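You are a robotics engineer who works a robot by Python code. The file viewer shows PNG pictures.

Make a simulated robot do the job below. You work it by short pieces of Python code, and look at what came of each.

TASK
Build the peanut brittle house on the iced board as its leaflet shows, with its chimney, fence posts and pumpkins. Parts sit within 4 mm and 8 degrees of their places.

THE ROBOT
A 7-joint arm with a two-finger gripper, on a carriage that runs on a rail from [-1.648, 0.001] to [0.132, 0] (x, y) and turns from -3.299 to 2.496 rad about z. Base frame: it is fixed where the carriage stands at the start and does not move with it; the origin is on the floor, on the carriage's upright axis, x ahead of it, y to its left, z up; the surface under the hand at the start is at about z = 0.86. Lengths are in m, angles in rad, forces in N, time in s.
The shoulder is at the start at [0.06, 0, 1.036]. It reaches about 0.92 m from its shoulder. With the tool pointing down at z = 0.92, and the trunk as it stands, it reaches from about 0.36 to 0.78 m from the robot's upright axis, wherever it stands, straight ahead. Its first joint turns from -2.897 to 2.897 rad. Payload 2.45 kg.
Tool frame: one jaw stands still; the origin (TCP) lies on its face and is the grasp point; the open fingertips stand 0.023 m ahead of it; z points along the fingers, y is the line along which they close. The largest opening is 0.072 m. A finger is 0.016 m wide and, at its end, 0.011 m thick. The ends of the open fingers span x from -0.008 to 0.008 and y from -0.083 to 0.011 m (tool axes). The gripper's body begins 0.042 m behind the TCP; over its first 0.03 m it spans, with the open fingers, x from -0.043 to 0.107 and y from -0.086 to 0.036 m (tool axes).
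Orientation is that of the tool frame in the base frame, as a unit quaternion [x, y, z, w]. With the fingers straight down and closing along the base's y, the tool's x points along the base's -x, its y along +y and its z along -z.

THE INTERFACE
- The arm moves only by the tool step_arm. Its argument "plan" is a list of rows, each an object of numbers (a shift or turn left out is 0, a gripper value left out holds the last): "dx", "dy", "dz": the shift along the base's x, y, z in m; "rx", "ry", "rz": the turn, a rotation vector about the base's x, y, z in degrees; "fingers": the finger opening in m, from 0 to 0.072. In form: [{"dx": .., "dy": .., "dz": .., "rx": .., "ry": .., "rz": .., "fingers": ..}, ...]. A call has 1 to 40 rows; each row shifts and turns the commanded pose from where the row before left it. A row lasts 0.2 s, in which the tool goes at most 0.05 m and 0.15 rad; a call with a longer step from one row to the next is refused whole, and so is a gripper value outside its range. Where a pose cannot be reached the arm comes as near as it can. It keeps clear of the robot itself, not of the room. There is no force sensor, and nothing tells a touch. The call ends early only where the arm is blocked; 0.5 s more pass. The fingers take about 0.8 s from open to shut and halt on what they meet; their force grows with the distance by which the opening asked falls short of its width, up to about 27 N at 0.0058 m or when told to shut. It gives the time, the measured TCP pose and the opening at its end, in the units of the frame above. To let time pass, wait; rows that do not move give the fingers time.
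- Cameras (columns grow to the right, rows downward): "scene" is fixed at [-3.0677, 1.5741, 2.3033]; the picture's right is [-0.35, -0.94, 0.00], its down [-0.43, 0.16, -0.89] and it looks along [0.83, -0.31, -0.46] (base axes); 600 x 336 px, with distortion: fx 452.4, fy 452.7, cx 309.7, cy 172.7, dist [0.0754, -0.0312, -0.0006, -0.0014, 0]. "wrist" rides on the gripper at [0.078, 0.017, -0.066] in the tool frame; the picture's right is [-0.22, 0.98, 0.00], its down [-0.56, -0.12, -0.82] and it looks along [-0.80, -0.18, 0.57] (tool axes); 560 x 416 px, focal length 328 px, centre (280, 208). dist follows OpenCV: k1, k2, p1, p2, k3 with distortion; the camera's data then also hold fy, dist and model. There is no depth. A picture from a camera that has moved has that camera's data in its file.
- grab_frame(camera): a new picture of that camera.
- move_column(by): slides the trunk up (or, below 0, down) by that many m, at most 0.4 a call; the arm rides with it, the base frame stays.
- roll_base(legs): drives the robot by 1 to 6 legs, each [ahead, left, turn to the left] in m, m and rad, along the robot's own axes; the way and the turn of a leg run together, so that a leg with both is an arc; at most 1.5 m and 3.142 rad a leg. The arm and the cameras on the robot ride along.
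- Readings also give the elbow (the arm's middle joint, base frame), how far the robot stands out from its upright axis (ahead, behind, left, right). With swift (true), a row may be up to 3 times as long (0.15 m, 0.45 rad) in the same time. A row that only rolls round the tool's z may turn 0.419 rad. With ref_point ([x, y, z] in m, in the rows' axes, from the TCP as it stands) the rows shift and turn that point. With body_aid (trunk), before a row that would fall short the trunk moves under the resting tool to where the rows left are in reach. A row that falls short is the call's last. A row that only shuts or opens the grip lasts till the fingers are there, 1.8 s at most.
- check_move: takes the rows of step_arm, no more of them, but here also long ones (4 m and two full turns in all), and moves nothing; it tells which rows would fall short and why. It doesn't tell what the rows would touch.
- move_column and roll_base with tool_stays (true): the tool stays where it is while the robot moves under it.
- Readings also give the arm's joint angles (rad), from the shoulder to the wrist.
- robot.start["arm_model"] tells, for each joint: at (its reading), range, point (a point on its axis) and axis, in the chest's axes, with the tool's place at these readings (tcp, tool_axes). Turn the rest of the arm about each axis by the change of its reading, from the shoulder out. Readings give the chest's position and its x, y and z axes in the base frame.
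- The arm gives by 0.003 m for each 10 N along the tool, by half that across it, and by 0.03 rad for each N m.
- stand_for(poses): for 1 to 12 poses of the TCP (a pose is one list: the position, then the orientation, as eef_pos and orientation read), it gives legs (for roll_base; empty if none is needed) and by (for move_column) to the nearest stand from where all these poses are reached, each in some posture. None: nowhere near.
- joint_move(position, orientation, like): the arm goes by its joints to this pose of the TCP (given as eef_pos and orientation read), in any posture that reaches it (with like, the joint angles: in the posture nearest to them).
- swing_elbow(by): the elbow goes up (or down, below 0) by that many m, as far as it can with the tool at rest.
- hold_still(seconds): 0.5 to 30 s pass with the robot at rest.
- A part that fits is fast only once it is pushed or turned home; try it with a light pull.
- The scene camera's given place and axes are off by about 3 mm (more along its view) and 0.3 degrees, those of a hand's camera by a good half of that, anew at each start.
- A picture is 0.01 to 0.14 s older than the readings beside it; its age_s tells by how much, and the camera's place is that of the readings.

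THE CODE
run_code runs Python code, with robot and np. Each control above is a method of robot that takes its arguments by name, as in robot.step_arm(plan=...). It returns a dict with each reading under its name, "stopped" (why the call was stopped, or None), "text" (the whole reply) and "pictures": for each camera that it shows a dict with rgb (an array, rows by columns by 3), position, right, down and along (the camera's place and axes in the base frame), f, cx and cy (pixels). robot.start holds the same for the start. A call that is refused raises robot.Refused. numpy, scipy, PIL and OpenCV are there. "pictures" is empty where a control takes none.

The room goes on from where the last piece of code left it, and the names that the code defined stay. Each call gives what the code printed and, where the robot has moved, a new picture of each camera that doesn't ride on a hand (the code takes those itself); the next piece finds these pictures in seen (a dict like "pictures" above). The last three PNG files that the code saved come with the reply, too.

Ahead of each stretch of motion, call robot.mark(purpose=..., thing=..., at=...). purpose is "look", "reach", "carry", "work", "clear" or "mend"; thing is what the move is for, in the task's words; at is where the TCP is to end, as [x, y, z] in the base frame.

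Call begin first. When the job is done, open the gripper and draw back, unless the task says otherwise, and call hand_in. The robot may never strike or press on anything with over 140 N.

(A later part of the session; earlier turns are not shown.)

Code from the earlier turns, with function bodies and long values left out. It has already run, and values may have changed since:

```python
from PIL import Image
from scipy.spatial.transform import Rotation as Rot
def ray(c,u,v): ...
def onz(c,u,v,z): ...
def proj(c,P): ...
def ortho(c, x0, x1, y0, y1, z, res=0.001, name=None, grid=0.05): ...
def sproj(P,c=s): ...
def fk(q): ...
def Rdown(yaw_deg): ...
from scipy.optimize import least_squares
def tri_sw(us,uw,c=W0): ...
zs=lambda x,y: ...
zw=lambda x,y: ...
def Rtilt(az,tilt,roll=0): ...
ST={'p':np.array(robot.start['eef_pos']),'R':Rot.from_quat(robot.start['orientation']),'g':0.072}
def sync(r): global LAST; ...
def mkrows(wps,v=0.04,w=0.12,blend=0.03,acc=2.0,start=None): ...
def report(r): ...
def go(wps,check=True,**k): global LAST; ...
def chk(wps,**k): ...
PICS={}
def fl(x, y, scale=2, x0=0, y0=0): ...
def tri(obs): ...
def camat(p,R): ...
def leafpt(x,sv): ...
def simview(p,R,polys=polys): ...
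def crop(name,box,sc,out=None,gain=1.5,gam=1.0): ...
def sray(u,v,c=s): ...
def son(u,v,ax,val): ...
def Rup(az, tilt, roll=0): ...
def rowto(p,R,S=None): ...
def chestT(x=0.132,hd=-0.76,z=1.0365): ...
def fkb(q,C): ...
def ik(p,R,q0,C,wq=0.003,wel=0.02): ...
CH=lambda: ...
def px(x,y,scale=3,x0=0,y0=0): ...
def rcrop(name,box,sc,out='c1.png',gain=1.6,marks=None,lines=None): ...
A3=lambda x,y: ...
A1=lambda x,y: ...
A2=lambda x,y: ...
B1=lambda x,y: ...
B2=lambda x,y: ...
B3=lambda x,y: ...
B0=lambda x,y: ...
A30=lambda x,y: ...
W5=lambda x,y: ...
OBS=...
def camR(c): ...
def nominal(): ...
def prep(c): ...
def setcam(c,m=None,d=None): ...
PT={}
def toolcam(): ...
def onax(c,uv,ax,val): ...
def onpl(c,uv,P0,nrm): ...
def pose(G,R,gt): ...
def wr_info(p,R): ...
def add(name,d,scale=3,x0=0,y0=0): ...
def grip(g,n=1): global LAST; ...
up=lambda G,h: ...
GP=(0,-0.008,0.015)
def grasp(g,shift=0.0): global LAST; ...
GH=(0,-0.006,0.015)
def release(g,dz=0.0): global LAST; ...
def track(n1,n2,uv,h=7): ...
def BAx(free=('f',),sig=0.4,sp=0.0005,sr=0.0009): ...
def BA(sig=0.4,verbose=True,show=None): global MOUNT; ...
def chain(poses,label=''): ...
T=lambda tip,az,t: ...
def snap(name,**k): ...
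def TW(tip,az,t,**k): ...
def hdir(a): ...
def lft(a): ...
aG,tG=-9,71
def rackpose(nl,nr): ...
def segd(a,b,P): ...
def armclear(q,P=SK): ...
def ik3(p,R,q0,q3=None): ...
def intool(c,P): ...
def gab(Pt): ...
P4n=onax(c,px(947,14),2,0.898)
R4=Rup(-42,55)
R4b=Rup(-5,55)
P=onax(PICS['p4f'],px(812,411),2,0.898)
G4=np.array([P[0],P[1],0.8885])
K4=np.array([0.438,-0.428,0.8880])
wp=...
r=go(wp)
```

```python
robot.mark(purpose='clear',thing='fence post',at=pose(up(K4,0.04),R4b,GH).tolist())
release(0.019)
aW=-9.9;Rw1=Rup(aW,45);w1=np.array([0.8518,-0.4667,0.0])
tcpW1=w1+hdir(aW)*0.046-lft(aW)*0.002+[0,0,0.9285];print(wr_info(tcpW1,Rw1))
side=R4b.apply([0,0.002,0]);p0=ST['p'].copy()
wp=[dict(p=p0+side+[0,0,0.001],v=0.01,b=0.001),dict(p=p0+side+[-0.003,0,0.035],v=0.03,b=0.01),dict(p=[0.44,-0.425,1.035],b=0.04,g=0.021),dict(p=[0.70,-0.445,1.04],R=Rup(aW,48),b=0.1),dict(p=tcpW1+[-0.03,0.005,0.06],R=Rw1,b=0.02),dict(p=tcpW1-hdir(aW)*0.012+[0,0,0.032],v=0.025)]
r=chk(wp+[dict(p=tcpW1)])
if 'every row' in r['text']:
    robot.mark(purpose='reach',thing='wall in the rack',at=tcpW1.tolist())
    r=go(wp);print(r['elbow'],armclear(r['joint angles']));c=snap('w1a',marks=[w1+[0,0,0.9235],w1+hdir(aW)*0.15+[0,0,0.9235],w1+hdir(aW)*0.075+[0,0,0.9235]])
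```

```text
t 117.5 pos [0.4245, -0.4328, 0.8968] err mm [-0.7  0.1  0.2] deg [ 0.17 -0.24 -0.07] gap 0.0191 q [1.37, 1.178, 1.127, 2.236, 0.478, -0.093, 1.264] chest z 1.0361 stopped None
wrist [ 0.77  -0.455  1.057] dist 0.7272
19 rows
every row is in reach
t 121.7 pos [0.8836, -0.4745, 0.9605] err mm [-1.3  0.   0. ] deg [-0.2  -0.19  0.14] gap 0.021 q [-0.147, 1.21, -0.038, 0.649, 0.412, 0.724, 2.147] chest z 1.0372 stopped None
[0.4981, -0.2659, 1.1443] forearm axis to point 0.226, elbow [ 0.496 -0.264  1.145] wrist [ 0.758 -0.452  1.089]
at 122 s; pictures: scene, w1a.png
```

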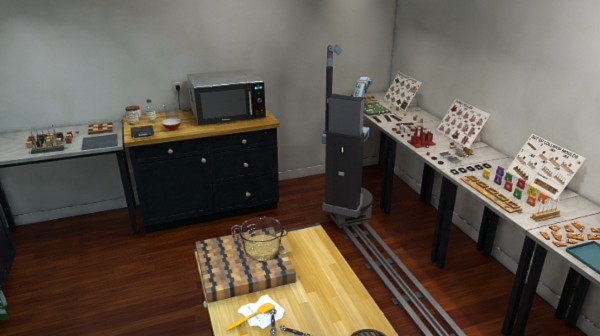

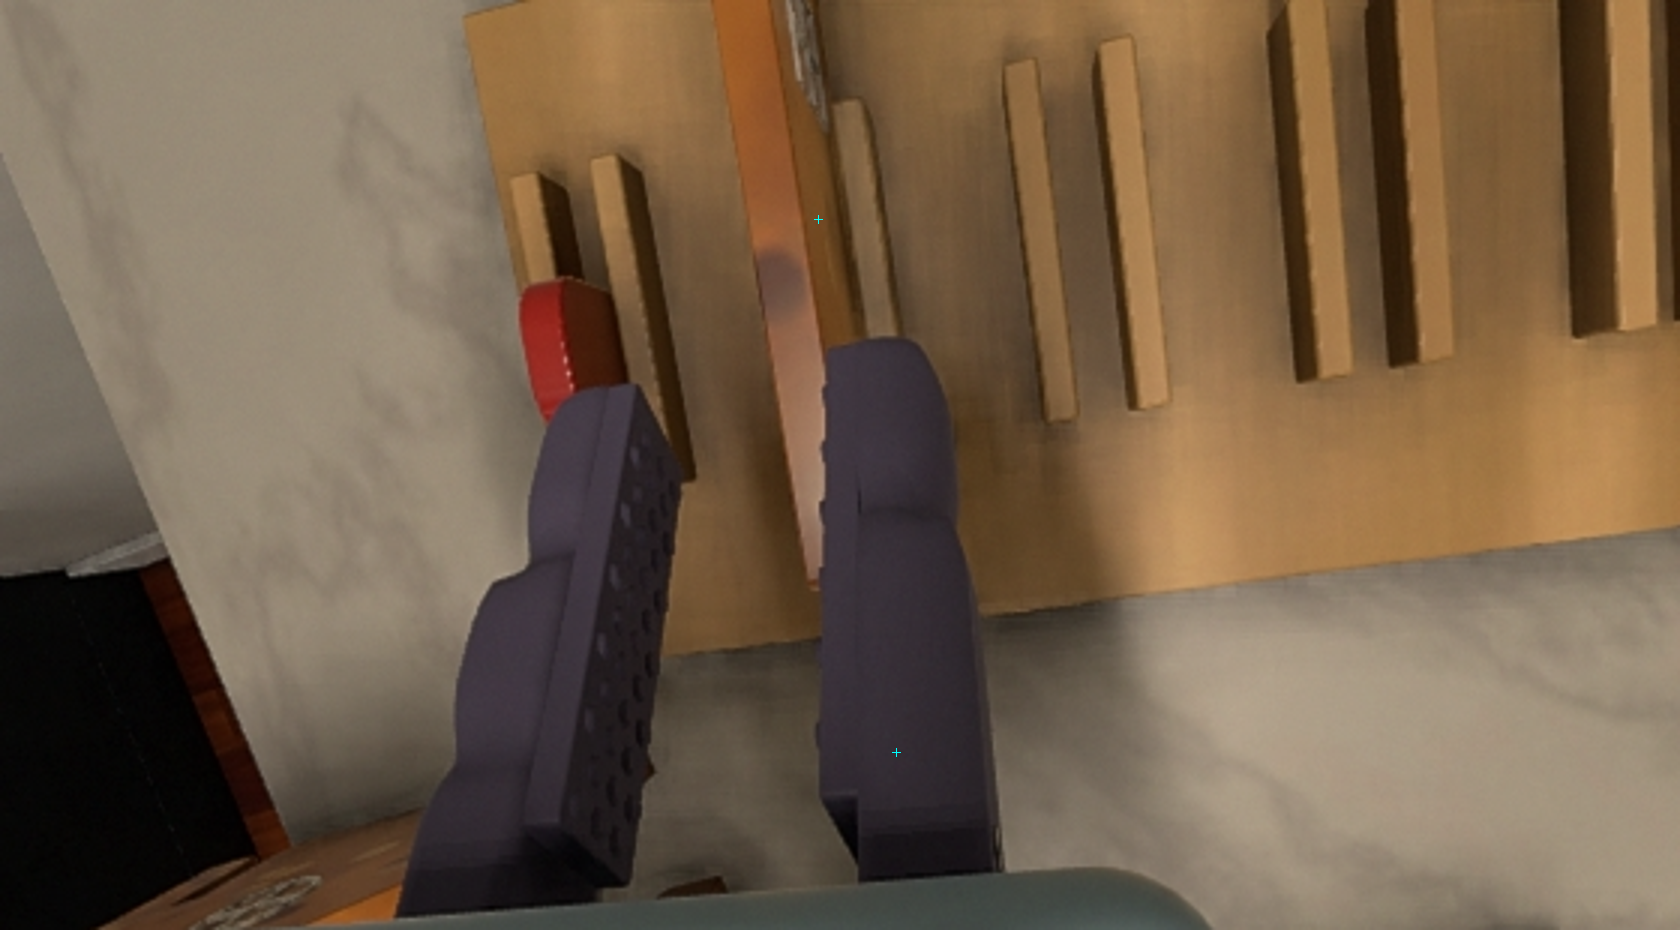

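```python
c=PICS['w1a']
e1=[onax(c,px(*u),2,0.9235) for u in [(768,0),(803,219),(822,340)]];e2=[onax(c,px(*u),2,0.9235) for u in [(712,0),(751,230),(808,580)]]
print(e1,e2);d=e2[0]-e2[2];print('dir',np.degrees(np.arctan2(d[1],d[0])));d=e1[0]-e1[2];print(np.degrees(np.arctan2(d[1],d[0])))
print('lateral',[round((P-w1)@lft(aW),4) for P in e1+e2],'u',[round((P-w1)@hdir(aW),4) for P in e1+e2])
nut=onax(c,px(780,282),2,0.9235);print('nut u',(nut-w1)@hdir(aW))
# references on the wall from earlier pictures
u0=PT['w2nf'];print('w2 nut u',(PT['w2nut']-u0)@hdir(3.5),'len',(PT['w2ff']-u0)@hdir(3.5),(PT['w1ff']-PT['w1nf'])@hdir(3.6))
cb=PICS['b1']
print('notch corners',[round((onax(cb,uv,2,0.9233)-u0)@hdir(3.5),4) for uv in [px(887,297,8,70,130),px(997,400,8,70,130),px(695,565,8,0,0),px(598,466,8,0,0)]])
cc=PICS['w2d'];print('w1 nut',(onax(cc,px(371,158,2),2,0.9233)-PT['w1nf'])@hdir(3.6),(onax(PICS['w2b'],px(222,112,2),2,0.9233)-PT['w1nf'])@hdir(3.6),(onax(PICS['w2b'],px(473,52,2),2,0.9233)-PT['w2nf'])@hdir(3.6))
print('true-cmd',c['ptrue']-ST['p'])
```

```text
[array([ 0.9535, -0.482 ,  0.9235]), array([ 0.9264, -0.4776,  0.9235]), array([ 0.9106, -0.475 ,  0.9235])] [array([ 0.9564, -0.475 ,  0.9235]), array([ 0.9275, -0.4704,  0.9235]), array([ 0.8797, -0.4624,  0.9235])]
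dir -9.358446874154161
-9.264518346276384
lateral [np.float64(0.0024), np.float64(0.0021), np.float64(0.0019), np.float64(0.0098), np.float64(0.0094), np.float64(0.009)] u [np.float64(0.1029), np.float64(0.0753), np.float64(0.0594), np.float64(0.1044), np.float64(0.0753), np.float64(0.0268)]
nut u 0.06788291554748817
w2 nut u 0.0683850714384331 len 0.14865584240403987 0.1486199898252977
notch corners [np.float64(0.0262), np.float64(0.0136), np.float64(0.1224), np.float64(0.1355)]
w1 nut 0.067623253833737 0.06750371826372535 0.06783466398026249
true-cmd [-0.0009 -0.0002  0.0001]
at 122 s; pictures: none, as the robot has not moved
```

```python
w1=w1+lft(aW)*0.0013;aW=-9.3;Rw1=Rup(aW,45)
tcpW1=w1+hdir(aW)*0.046-lft(aW)*0.002+[0,0,0.928]
go([dict(p=tcpW1,R=Rw1,v=0.012)])
c=snap('w1b',scale=2,save=False)
r=grasp(0.001,0.0017)
c=snap('w1c')
```

```text
t 122.9 pos [0.8961, -0.4749, 0.9282] err mm [-1.  -0.1  0.2] deg [-0.15 -0.04  0.06] gap 0.021 q [-0.157, 1.318, -0.056, 0.51, 0.4, 0.761, 2.161] chest z 1.0372 stopped None
t 123.6 pos [0.8969, -0.4731, 0.9282] err mm [-0.5  0.   0.2] deg [-0.15 -0.04  0.06] gap 0.008 q [-0.159, 1.312, -0.054, 0.52, 0.401, 0.754, 2.162] chest z 1.0372 stopped None
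at 124 s; pictures: scene, w1c.png
```

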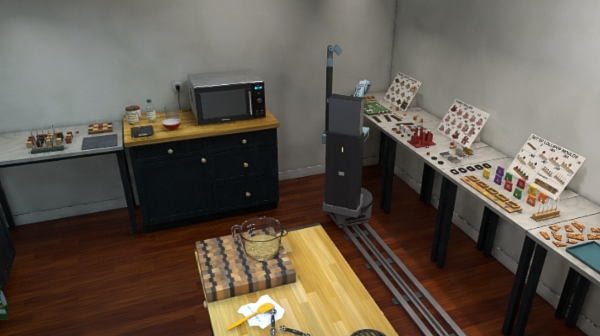

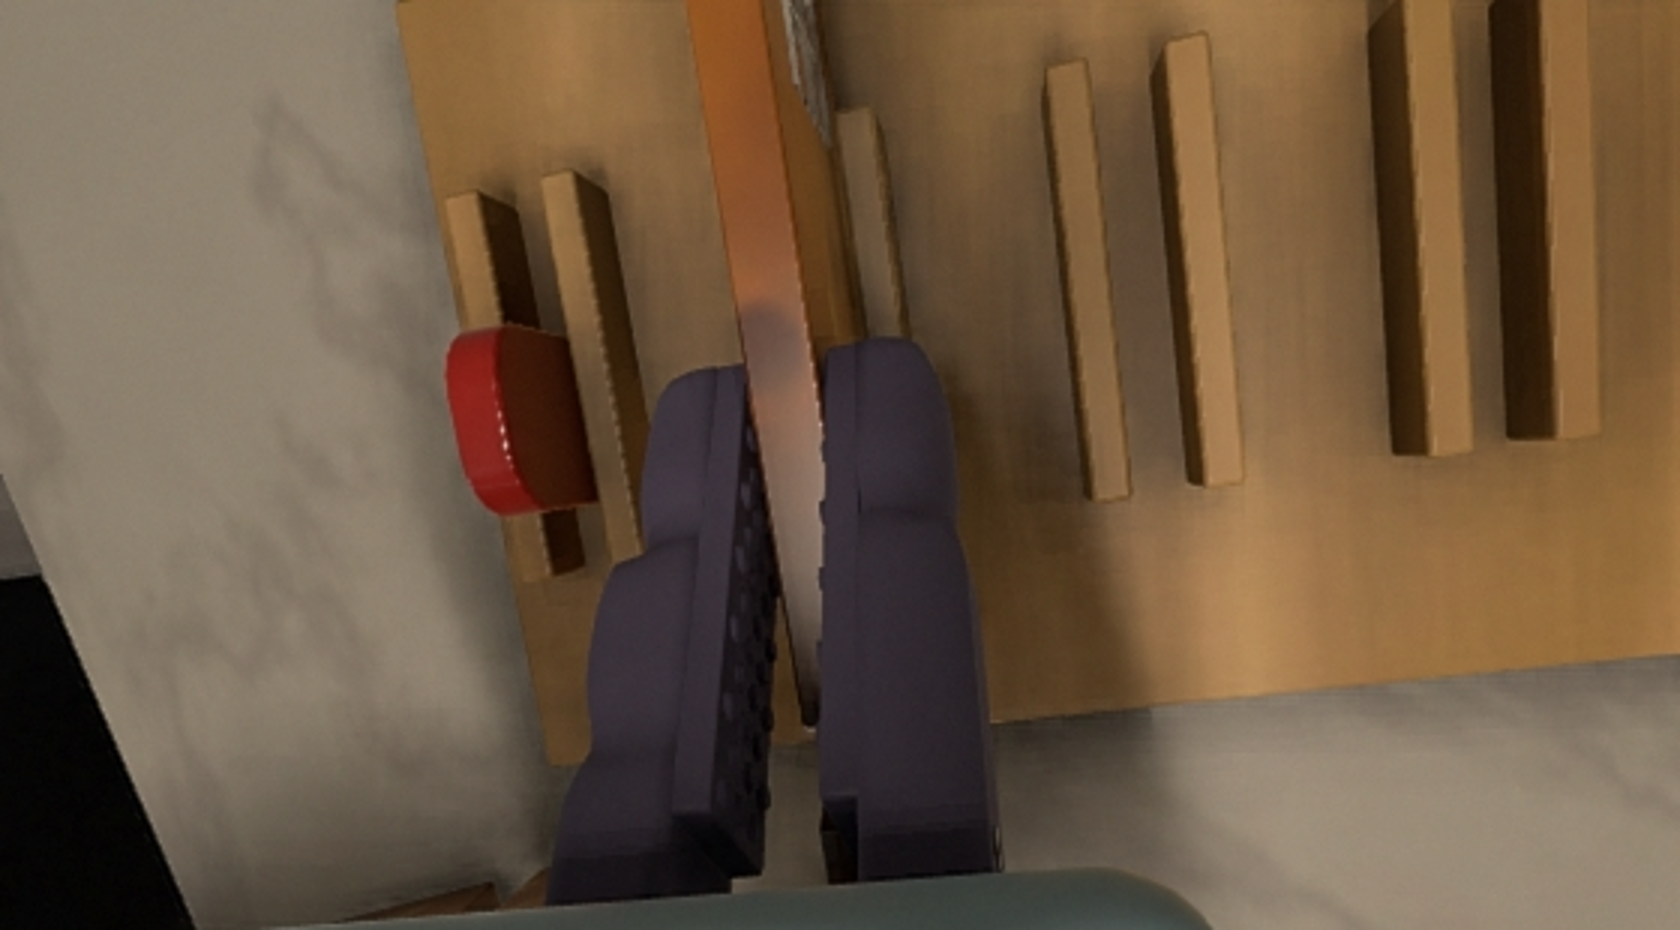

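```python
c=PICS['w1c']
nut=onax(c,px(777,350),2,0.9233);nc=onax(c,px(803,727),2,0.9233)
uT=[0.0678-(nut-c['ptrue'])@hdir(aW),0.0262-(nc-c['ptrue'])@hdir(aW),(c['ptrue']-w1)@hdir(aW)];print('TCP u',uT,'TCP z',c['ptrue'][2])
HX=(PT['stopFF'][0]+PT['stopBN'][0])/2;YF=(PT['foF'][1]+PT['fiF'][1])/2;YB=(PT['biN'][1]+PT['boN'][1])/2;print(HX,YF,YB,PT['stopFF'],PT['stopBN'])
Rp=Rup(0,45);tcpF=np.array([HX-0.0744+np.mean(uT),YF-0.004,0.9375])
p0=ST['p'].copy()
wp=[dict(p=p0-hdir(aW)*0.003+[0,0,0.018],v=0.012,b=0.008),dict(p=p0-hdir(aW)*0.03+[0,0,0.095],b=0.04),dict(p=[0.68,-0.452,1.03],R=Rp,b=0.06),dict(p=tcpF+[0.005,0,0.075],b=0.02),dict(p=tcpF+[0,0,0.04],v=0.02)]
r=chk(wp+[dict(p=tcpF)])
if 'every row' in r['text']:
    robot.mark(purpose='carry',thing='front wall',at=tcpF.tolist())
    r=go(wp,v=0.035);print(r['elbow']);c=snap('w1d',marks=[PT[k] for k in ['stopFF','foF','fiF','dF','dN','stopBN','biN','boN','ringF','sock1','sock2','ring2']])
```

```text
TCP u [np.float64(0.04581269773061086), np.float64(0.04557649933533131), np.float64(0.04585698111713171)] TCP z 0.9282869374104544
0.6318665823404854 -0.4437113617416647 -0.5239998243600286 [ 0.7099 -0.4438  0.8828] [ 0.5538 -0.5234  0.8846]
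15 rows
every row is in reach
t 127.1 pos [0.6017, -0.4485, 0.9775] err mm [-1.5 -0.8  0. ] deg [-0.15 -0.28  0.06] gap 0.008 q [0.644, 0.756, 0.668, 1.826, 0.716, 0.318, 1.349] chest z 1.0369 stopped None
[0.249, -0.3315, 1.3126]
at 127 s; pictures: scene, w1d.png
```

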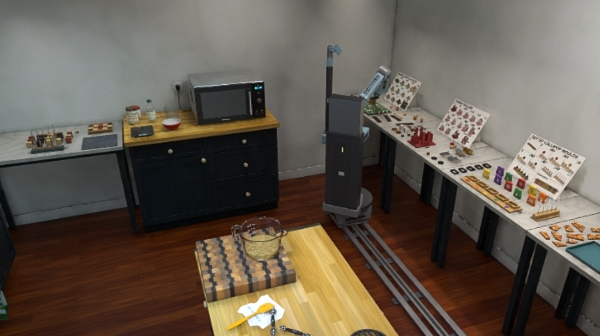

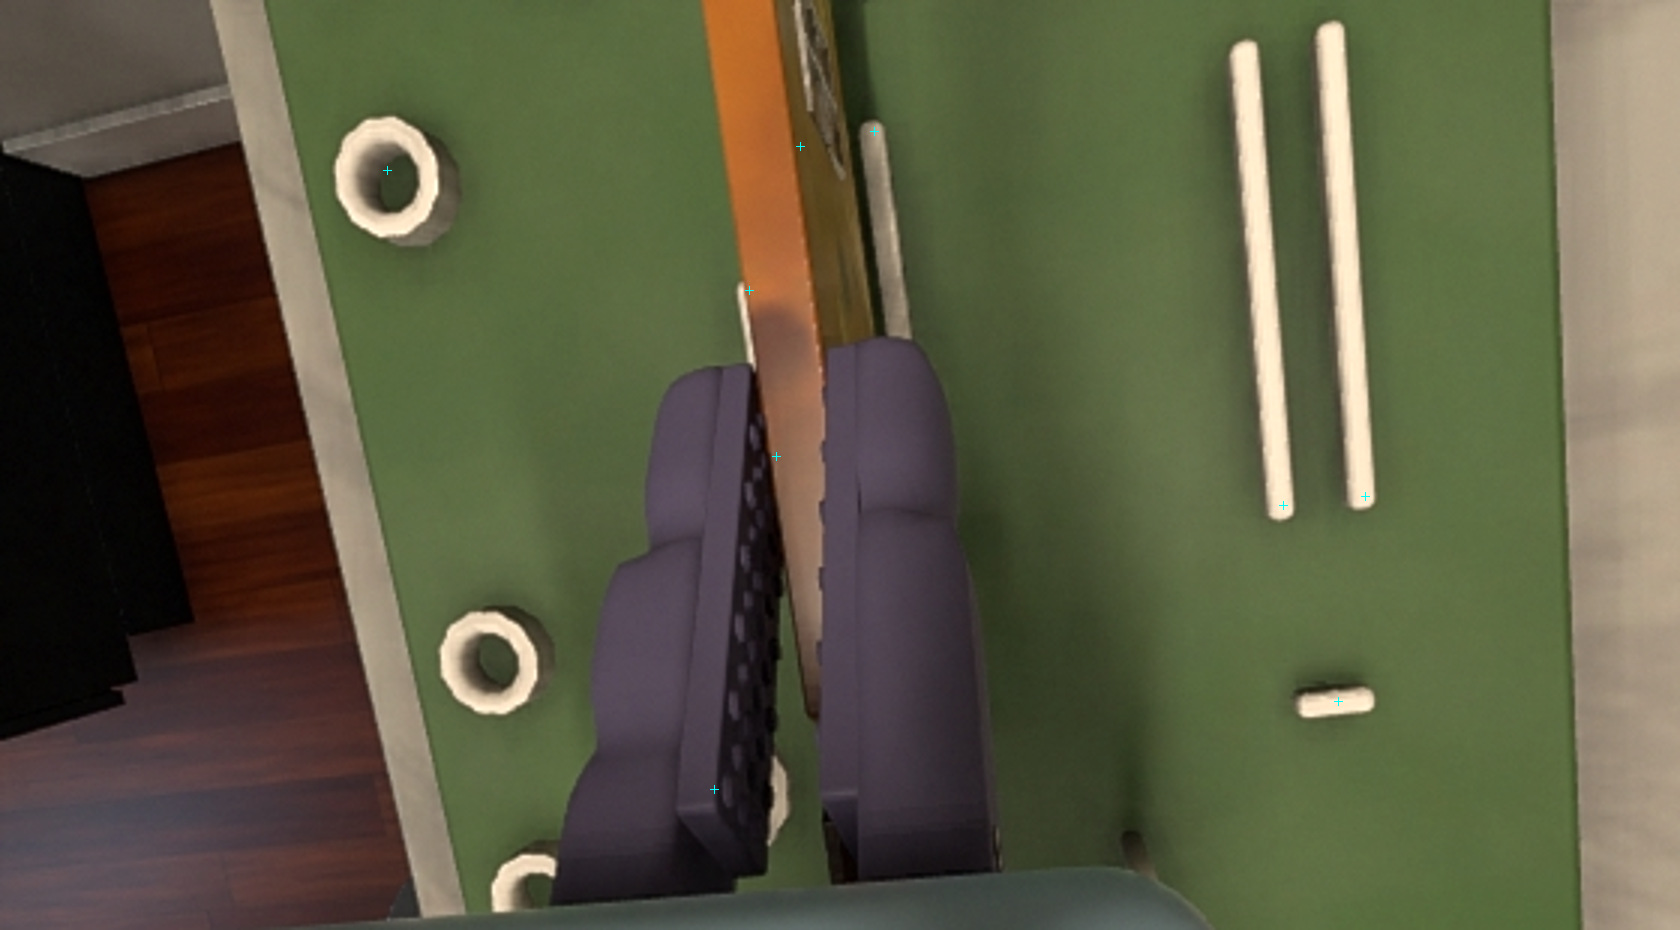

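```python
add('w1d',{'sock2':(387,176),'sock3':(489,662),'fiF':(872,133),'biN':(1280,507),'boN':(1361,496),'stopBN':(1335,702),'biF':(1243,53),'boF':(1330,34)})
add('bd1',{'biF':(1091,251),'boF':(1150,240),'stopBF':(1103,80)});add('p4e',{'stopBF':(1376,719),'biF':(1605,743),'boF':(1595,667)})
OBS['sock3'].append(A1(215,857))
add('p4h',{'ring3':(330,80),'K3':(781,230),'K2':(1088,147)},2);add('p3b',{'K2':(774,228)},2);OBS.pop('K3')
add('g1g',{'sock1':(883,115)},2);add('g2f',{'sock1':(1040,65)},2);add('w2f',{'sock1':(744,170)},2)
BA(verbose=False,show=['w1d','bd1','p4e','p4h','sock1','sock2','sock3','ringF','ring2','ring3','fiF','foF','biN','boN','biF','boF','stopBN','stopBF','stopFF','dF','dN','K1','K2','rackNL'])
c=PICS['w1d'];print('true',c['ptrue'],'true-cmd',c['ptrue']-ST['p'],(c['Rtrue']*ST['R'].inv()).as_rotvec(degrees=True))
ztop=c['ptrue'][2]-0.005
print('top far edge',[onax(c,px(*u),2,ztop) for u in [(775,0),(821,340)]],'top near edge',[onax(c,px(*u),2,ztop) for u in [(703,0),(756,360),(808,716)]],'nut',onax(c,px(788,349),2,ztop))
print('bottom far edge',[onax(c,px(*u),2,ztop-0.0548) for u in [(832,0),(875,335)]])
```

```text
mount mm [0.35 0.63 0.51] deg [ 0.12 -0.02 -0.02] sd [0.42 0.29 0.42] [0.05 0.05 0.05] cost 144.7 n 306
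bd1 [-1.3 -0.7 -0. ] [-0.01  0.03  0.02]
p4e [-0.   0.8  0.1] [ 0.01  0.   -0.01]
p4h [ 0.8 -0.6  0. ] [-0.   -0.   -0.01]
w1d [ 0.2 -0.3  0.3] [ 0.01 -0.01 -0.03]
rackNL [ 0.8449 -0.4175  0.8673] [1.1 0.7 0.5 0.  1.3 0.7 1.  0.8 0.4 0.3]
ringF [ 0.7269 -0.3987  0.8803] [0.1 0.9 0.4 0.4 0.7 0.7]
sock1 [ 0.7372 -0.3539  0.8851] [0.4 0.6 0.3 0.5 0.6 0.3 0.1 0.1 0.1]
sock2 [ 0.6823 -0.3539  0.8857] [0.1 1.2 0.1 0.1 0.8 0.7 0.6]
stopBN [ 0.5536 -0.5235  0.8846] [0.3 0.1 0.1 0.1 0.1]
stopFF [ 0.7099 -0.4439  0.8828] [0. 0. 0.]
foF [ 0.6712 -0.4368  0.8839] [0.2 0.1 0.1]
fiF [ 0.6714 -0.4508  0.8833] [0.1 0.1 0.  0.1]
dF [ 0.6475 -0.4226  0.8838] [0.  0.1 0. ]
dN [ 0.6154 -0.4224  0.8825] [0.1 0.1 0.1]
biN [ 0.5917 -0.5171  0.8822] [0.5 0.3 0.2 0.1]
boN [ 0.5917 -0.5311  0.8829] [0.3 0.4 0.4 0.2]
ring2 [ 0.5468 -0.3967  0.8805] [0. 0.]
ring3 [ 0.4938 -0.3981  0.8785] [0.5 0.1 0.2]
K1 [ 0.4375 -0.5509  0.8995] [0.2 0.1 0.1]
sock3 [ 0.5819 -0.3538  0.8859] [0.  0.1]
biF [ 0.6713 -0.5167  0.8835] [0.2 0.2 0.1]
boF [ 0.6713 -0.5308  0.8839] [0.1 0.3 0. ]
stopBF [ 0.7097 -0.5239  0.8838] [0.2 0.2]
K2 [ 0.4388 -0.5111  0.8984] [0. 0.]
true [ 0.6026 -0.4488  0.9778] true-cmd [-0.0006 -0.0011  0.0003] [-0.0911 -0.2822  0.0569]
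top far edge [array([ 0.6582, -0.4502,  0.9728]), array([ 0.6249, -0.4497,  0.9728])] top near edge [array([ 0.6598, -0.4429,  0.9728]), array([ 0.624 , -0.4424,  0.9728]), array([ 0.5843, -0.4418,  0.9728])] nut [ 0.6245 -0.446   0.9728]
bottom far edge [array([ 0.6805, -0.4504,  0.918 ]), array([ 0.6311, -0.4497,  0.918 ])]
at 127 s; pictures: none, as the robot has not moved
```

```python
P,res=tri([('w1d',px(1131,840)),('bd1',px(1028,816)),('p1c',px(130,112))]);print('skewer foot',P,res)
Rp=Rup(1.0,45);tcpF=ST['p']+[0,0.0019,0];tcpF[2]=0.9355
go([dict(p=tcpF+[0,0,0.013],R=Rp,v=0.01)])
c=snap('w1e',marks=[PT[k] for k in ['fiF','dF','stopBN','biN','boN','sock2','sock3']])
```

```text
skewer foot [ 0.5265 -0.4842  0.8777] [ 0.7 -0.5  0.1 -0.4 -0.3  0.7]
t 128.5 pos [0.6023, -0.4472, 0.9515] err mm [-0.9 -1.4  3. ] deg [ 0.08 -1.05  0.02] gap 0.008 q [0.679, 0.831, 0.723, 1.836, 0.738, 0.255, 1.293] chest z 1.0371 stopped None
at 128 s; pictures: scene, w1e.png
```

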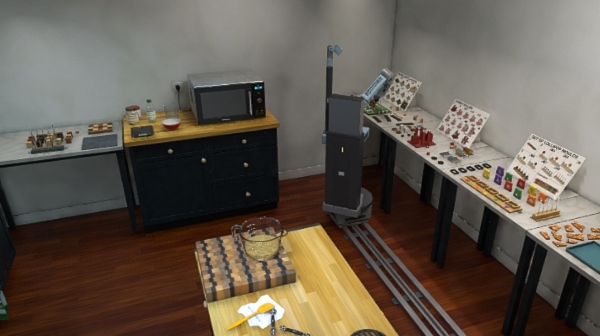

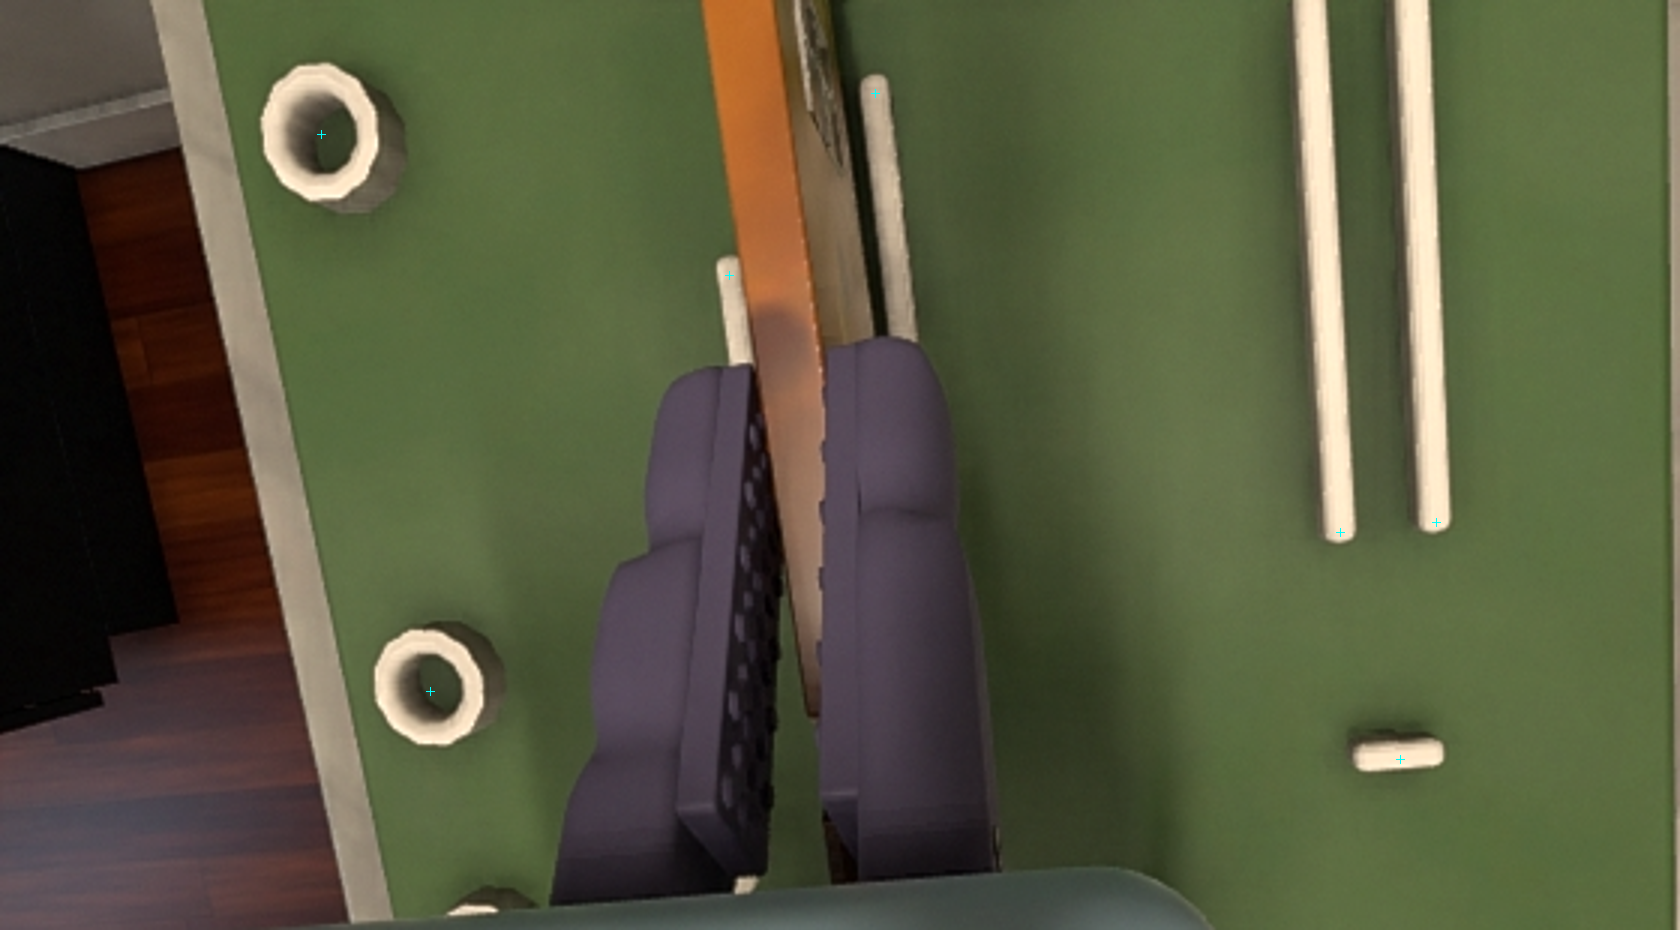

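```python
robot.mark(purpose='mend',thing='front wall, hand leaned clear of the skewer',at=(tcpF+[0,0.004,0]).tolist())
lean=Rot.from_euler('x',-4.5,degrees=True)
foot=np.array([0,0.003,-0.0598])
tcpL=tcpF+foot-lean.apply(foot);RL=lean*Rp
go([dict(p=tcpF+[0,0,0.021],v=0.01,b=0.002),dict(p=tcpL+[0,0,0.021],R=RL,v=0.01)],w=0.05)
go([dict(p=tcpL+[0,0,0.012],v=0.006)])
c=snap('w1f',marks=[PT[k] for k in ['fiF','dF','stopBN','biN','boN','sock2','sock3']])
print('true-cmd',c['ptrue']-ST['p'])
```

```text
t 129.7 pos [0.6026, -0.4415, 0.9561] err mm [-0.6 -0.4 -0.5] deg [-0.07 -0.27 -0.15] gap 0.008 q [0.688, 0.813, 0.757, 1.878, 0.763, 0.148, 1.279] chest z 1.0369 stopped None
t 130.3 pos [0.603, -0.4418, 0.9487] err mm [-0.2 -0.7  1.1] deg [ 0.04 -0.63 -0.09] gap 0.008 q [0.705, 0.843, 0.784, 1.881, 0.768, 0.113, 1.269] chest z 1.037 stopped None
true-cmd [ 0.0004 -0.0015  0.001 ]
at 130 s; pictures: scene, w1f.png
```

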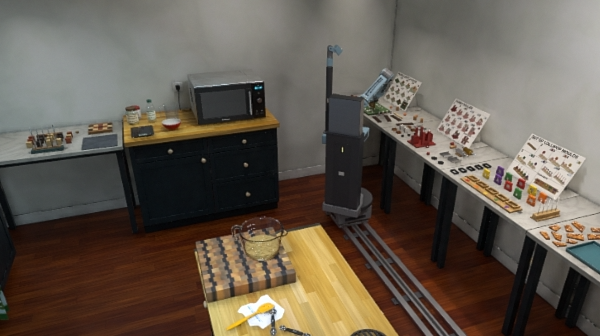

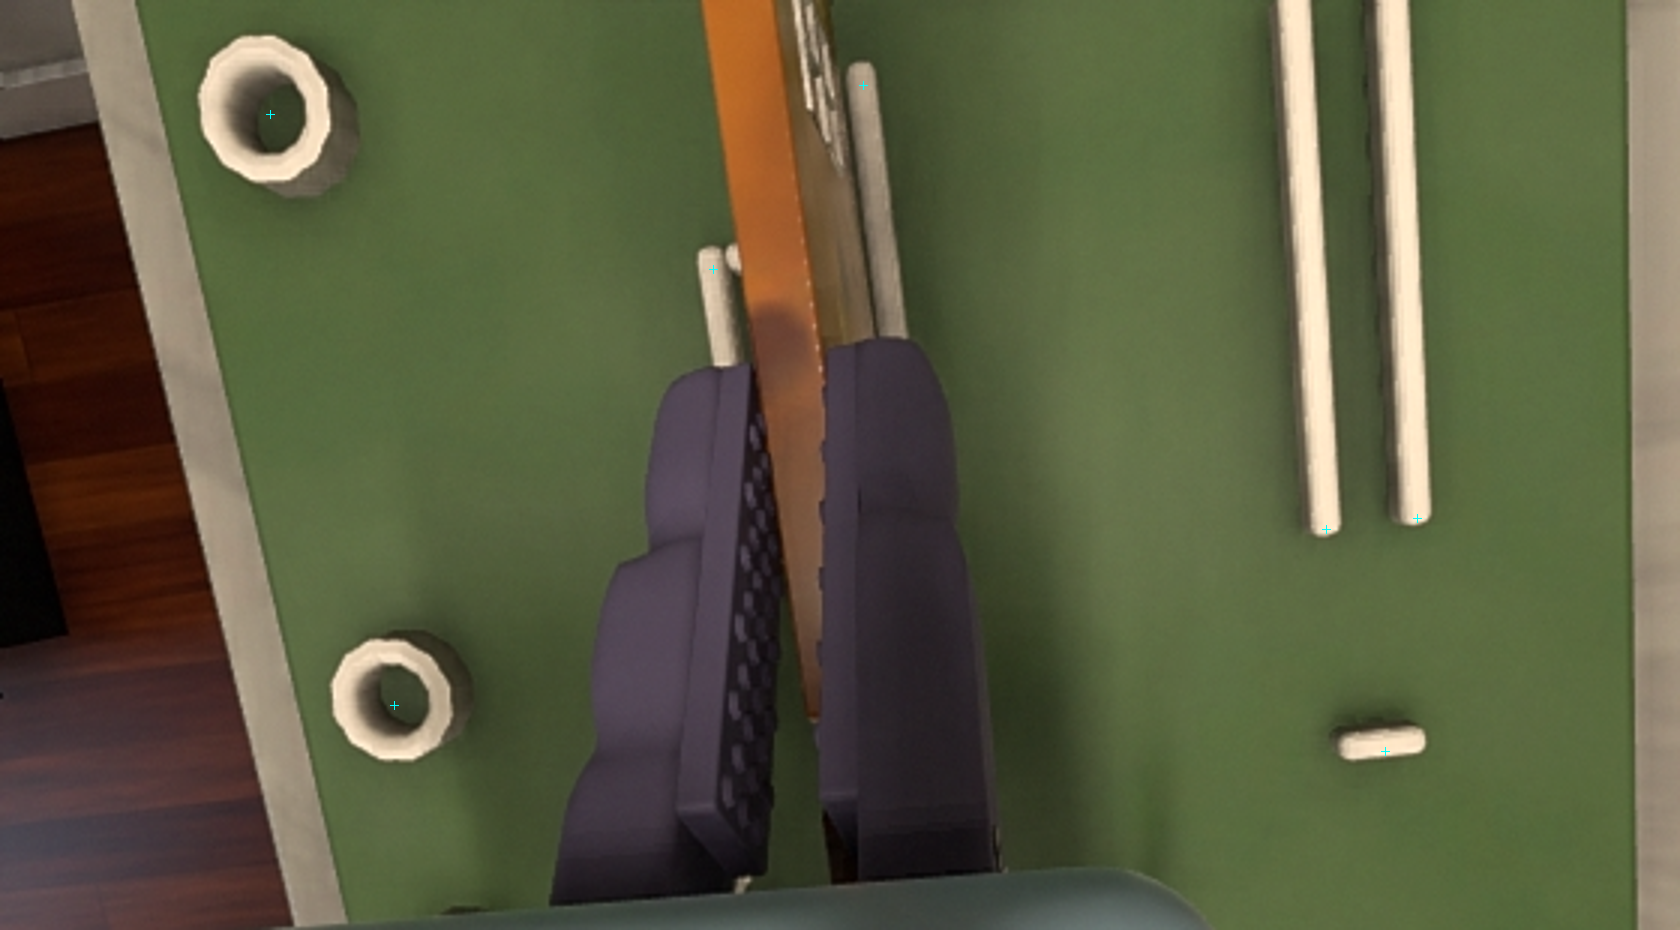

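```python
ims=[rcrop(n,(225,0,310,255),5,None,gain=2.0) for n in ('w1c','w1d','w1e','w1f')]
Image.fromarray(np.hstack(ims)).save('c1.png')
ims=[rcrop(n,(250,0,295,70),9,None,gain=2.0) for n in ('w1c','w1d','w1e','w1f')]
Image.fromarray(np.hstack(ims)).save('c2.png')
# window geometry from the view of wall 1 in the rack
P0=PT['w1nf'];nrm=lft(3.6)
for nm,uv in [('g1a',(208,58)),('g1a',(213,130)),('g1a',(303,150)),('g1a',(310,217)),('g1a',(243,350)),('g1a',(250,443)),('g1a',(343,412)),('g1a',(351,502)),('g1a',(338,97))]:
    P=onpl(PICS[nm],px(*uv),P0,nrm);print(uv,round((P-P0)@hdir(3.6),4),round(P[2]-0.8685,4))
```

```text
(208, 58) 0.116 0.0401
(213, 130) 0.0979 0.0407
(303, 150) 0.1166 0.0162
(310, 217) 0.0984 0.017
(243, 350) 0.0521 0.0392
(250, 443) 0.0341 0.0399
(343, 412) 0.0534 0.0155
(351, 502) 0.0337 0.0169
(338, 97) 0.1476 0.0005
at 130 s; pictures: c1.png, c2.png
```

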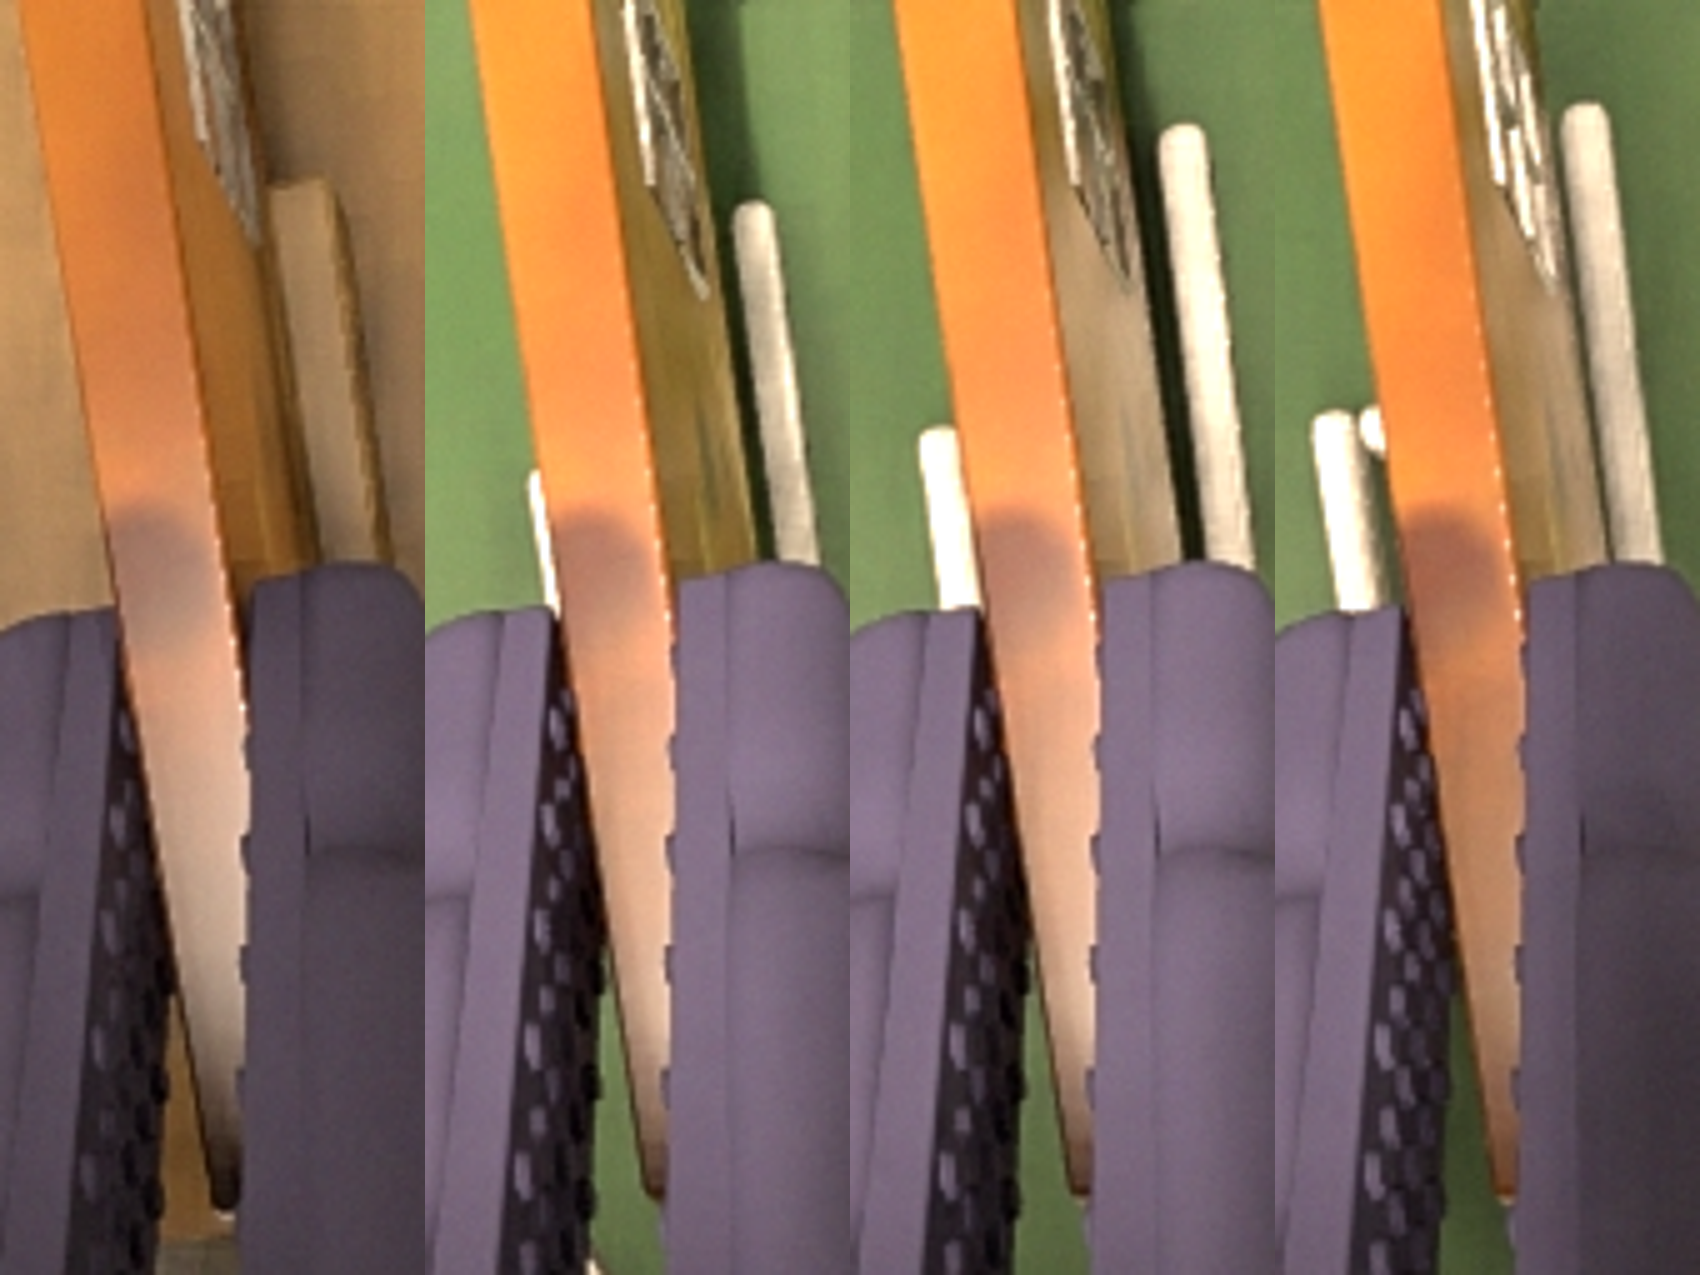

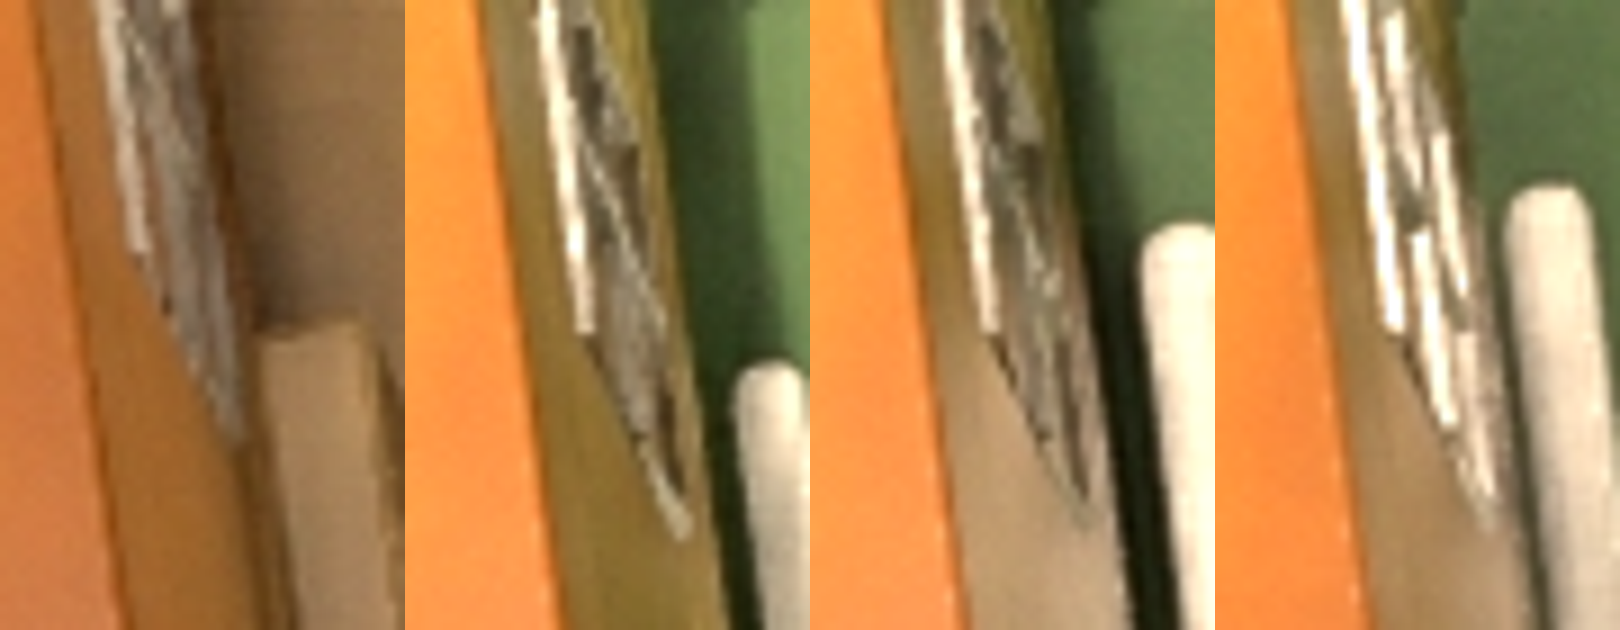

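```python
tc=toolcam();Rl=Rup(0,45)
Wp=np.array([[0.098,-0.0005,0.0402],[0.0984,-0.0005,0.0165],[0.0715,0.004,0.0548],[0.0262,0.006,0.0548]])-[0.0457,0,0.0598]
oc=np.array([px(140,255,9,250,0),px(236,440,9,250,0),px(157,500,5,225,0),px(225,1210,5,225,0)])
od=np.array([px(585-405,335,9,250,0),px(686-405,540,9,250,0),px(597-425,510,5,225,0),px(655-425,1196,5,225,0)])
base=proj(tc,Rl.inv().apply(Wp));print(base-oc)
g0=np.array([0.0105,0,-0.013])
def mdl(x): return proj(tc,Rl.inv().apply(Rot.from_rotvec(x[3:]).apply(Wp-g0)+g0+x[:3]))
r=least_squares(lambda x:np.r_[((mdl(x)-base)-(od-oc)).ravel()/0.5,x[0]/0.002,x[2]/0.002,x[3]/0.02,x[5]/0.02],np.zeros(6),x_scale=0.001)
print('shift mm',r.x[:3]*1000,'deg',np.degrees(r.x[3:]),r.fun.round(1));XW=r.x
def wallpts(c,x=XW):
    Q=np.array([[0,0.004,0],[0.149,0.004,0],[0.1165,0.004,0],[0.0325,0.004,0]])-[0.0457,0,0.0598]
    return c['ptrue']+c['Rtrue'].apply(Rl.inv().apply(Rot.from_rotvec(x[3:]).apply(Q-g0)+g0+x[:3]))
for n in ('w1d','w1e','w1f'): print(n,wallpts(PICS[n]))
```

```text
[[ 0.8851  0.4574]
 [ 1.2861 -1.348 ]
 [ 0.5149  4.4965]
 [ 2.9921 -0.3037]]
shift mm [-0.3538 -0.0842 -4.0754] deg [-1.1405  4.1441  0.1984] [ 0.   0.9 -0.3 -0.6  0.3 -1.  -0.1  0.7 -0.2 -2.  -1.   0.2]
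w1d [[ 0.5536 -0.4461  0.9178]
 [ 0.7023 -0.4456  0.9077]
 [ 0.6699 -0.4457  0.9099]
 [ 0.586  -0.446   0.9156]]
w1e [[ 0.5552 -0.4447  0.8912]
 [ 0.7039 -0.4417  0.8833]
 [ 0.6715 -0.4424  0.885 ]
 [ 0.5876 -0.444   0.8895]]
w1f [[ 0.5549 -0.4452  0.8882]
 [ 0.7036 -0.4435  0.8789]
 [ 0.6712 -0.4439  0.8809]
 [ 0.5873 -0.4448  0.8862]]
at 130 s; pictures: none, as the robot has not moved
```

```python
ZB=0.877
c=PICS['w1f']
Rw_in=Rl.inv()*Rot.from_rotvec(XW[3:])                       # wall frame -> tool
o_in=Rl.inv().apply(Rot.from_rotvec(XW[3:]).apply(np.array([0.0745-0.0457,0.004,-0.0598])-g0)+g0+XW[:3])  # bottom centre in tool
Rw_t=Rot.from_euler('z',0.2,degrees=True)*Rot.from_euler('x',-4,degrees=True)
Rt_=Rw_t*Rw_in.inv();pt_=np.array([0.6317,-0.4438,ZB])-Rt_.apply(o_in)
bias=np.array([0.0,-0.001,0.0]);pt_=pt_-bias
print(pt_,(Rt_*ST['R'].inv()).as_rotvec(degrees=True),ST['p'])
robot.mark(purpose='carry',thing='front wall',at=pt_.tolist())
go([dict(p=pt_+[0,0,0.009],R=Rt_,v=0.006)],w=0.03)
c=snap('w1g',scale=2,marks=[PT[k] for k in ['fiF','dF','stopBN','biN','boN','sock2','sock3']]);print(wallpts(c))
go([dict(p=pt_+[0,0,0.003],v=0.004)])
c=snap('w1h',marks=[PT[k] for k in ['fiF','dF','stopBN','biN','boN','sock2','sock3']]);print(wallpts(c))
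```

```text
[ 0.602  -0.4427  0.9402] [ 1.6838 -4.2086 -0.6884] [ 0.6032 -0.4411  0.9476]
t 131.8 pos [0.6006, -0.4423, 0.9484] err mm [-1.4  0.4 -0.8] deg [-0.12 -0.18  0.12] gap 0.008 q [0.798, 0.916, 0.906, 1.897, 0.777, 0.063, 1.239] chest z 1.0369 stopped None
[[ 0.5562 -0.4431  0.8851]
 [ 0.7052 -0.4422  0.8856]
 [ 0.6727 -0.4424  0.8855]
 [ 0.5887 -0.4429  0.8852]]
t 132.4 pos [0.6004, -0.4422, 0.9445] err mm [-1.6  0.5  1.3] deg [-0.17 -0.18 -0.04] gap 0.008 q [0.801, 0.934, 0.913, 1.899, 0.778, 0.044, 1.237] chest z 1.0369 stopped None
[[ 0.5569 -0.4433  0.8807]
 [ 0.7059 -0.4429  0.8812]
 [ 0.6734 -0.443   0.8811]
 [ 0.5894 -0.4432  0.8808]]
at 132 s; pictures: scene, w1g.png, w1h.png
```

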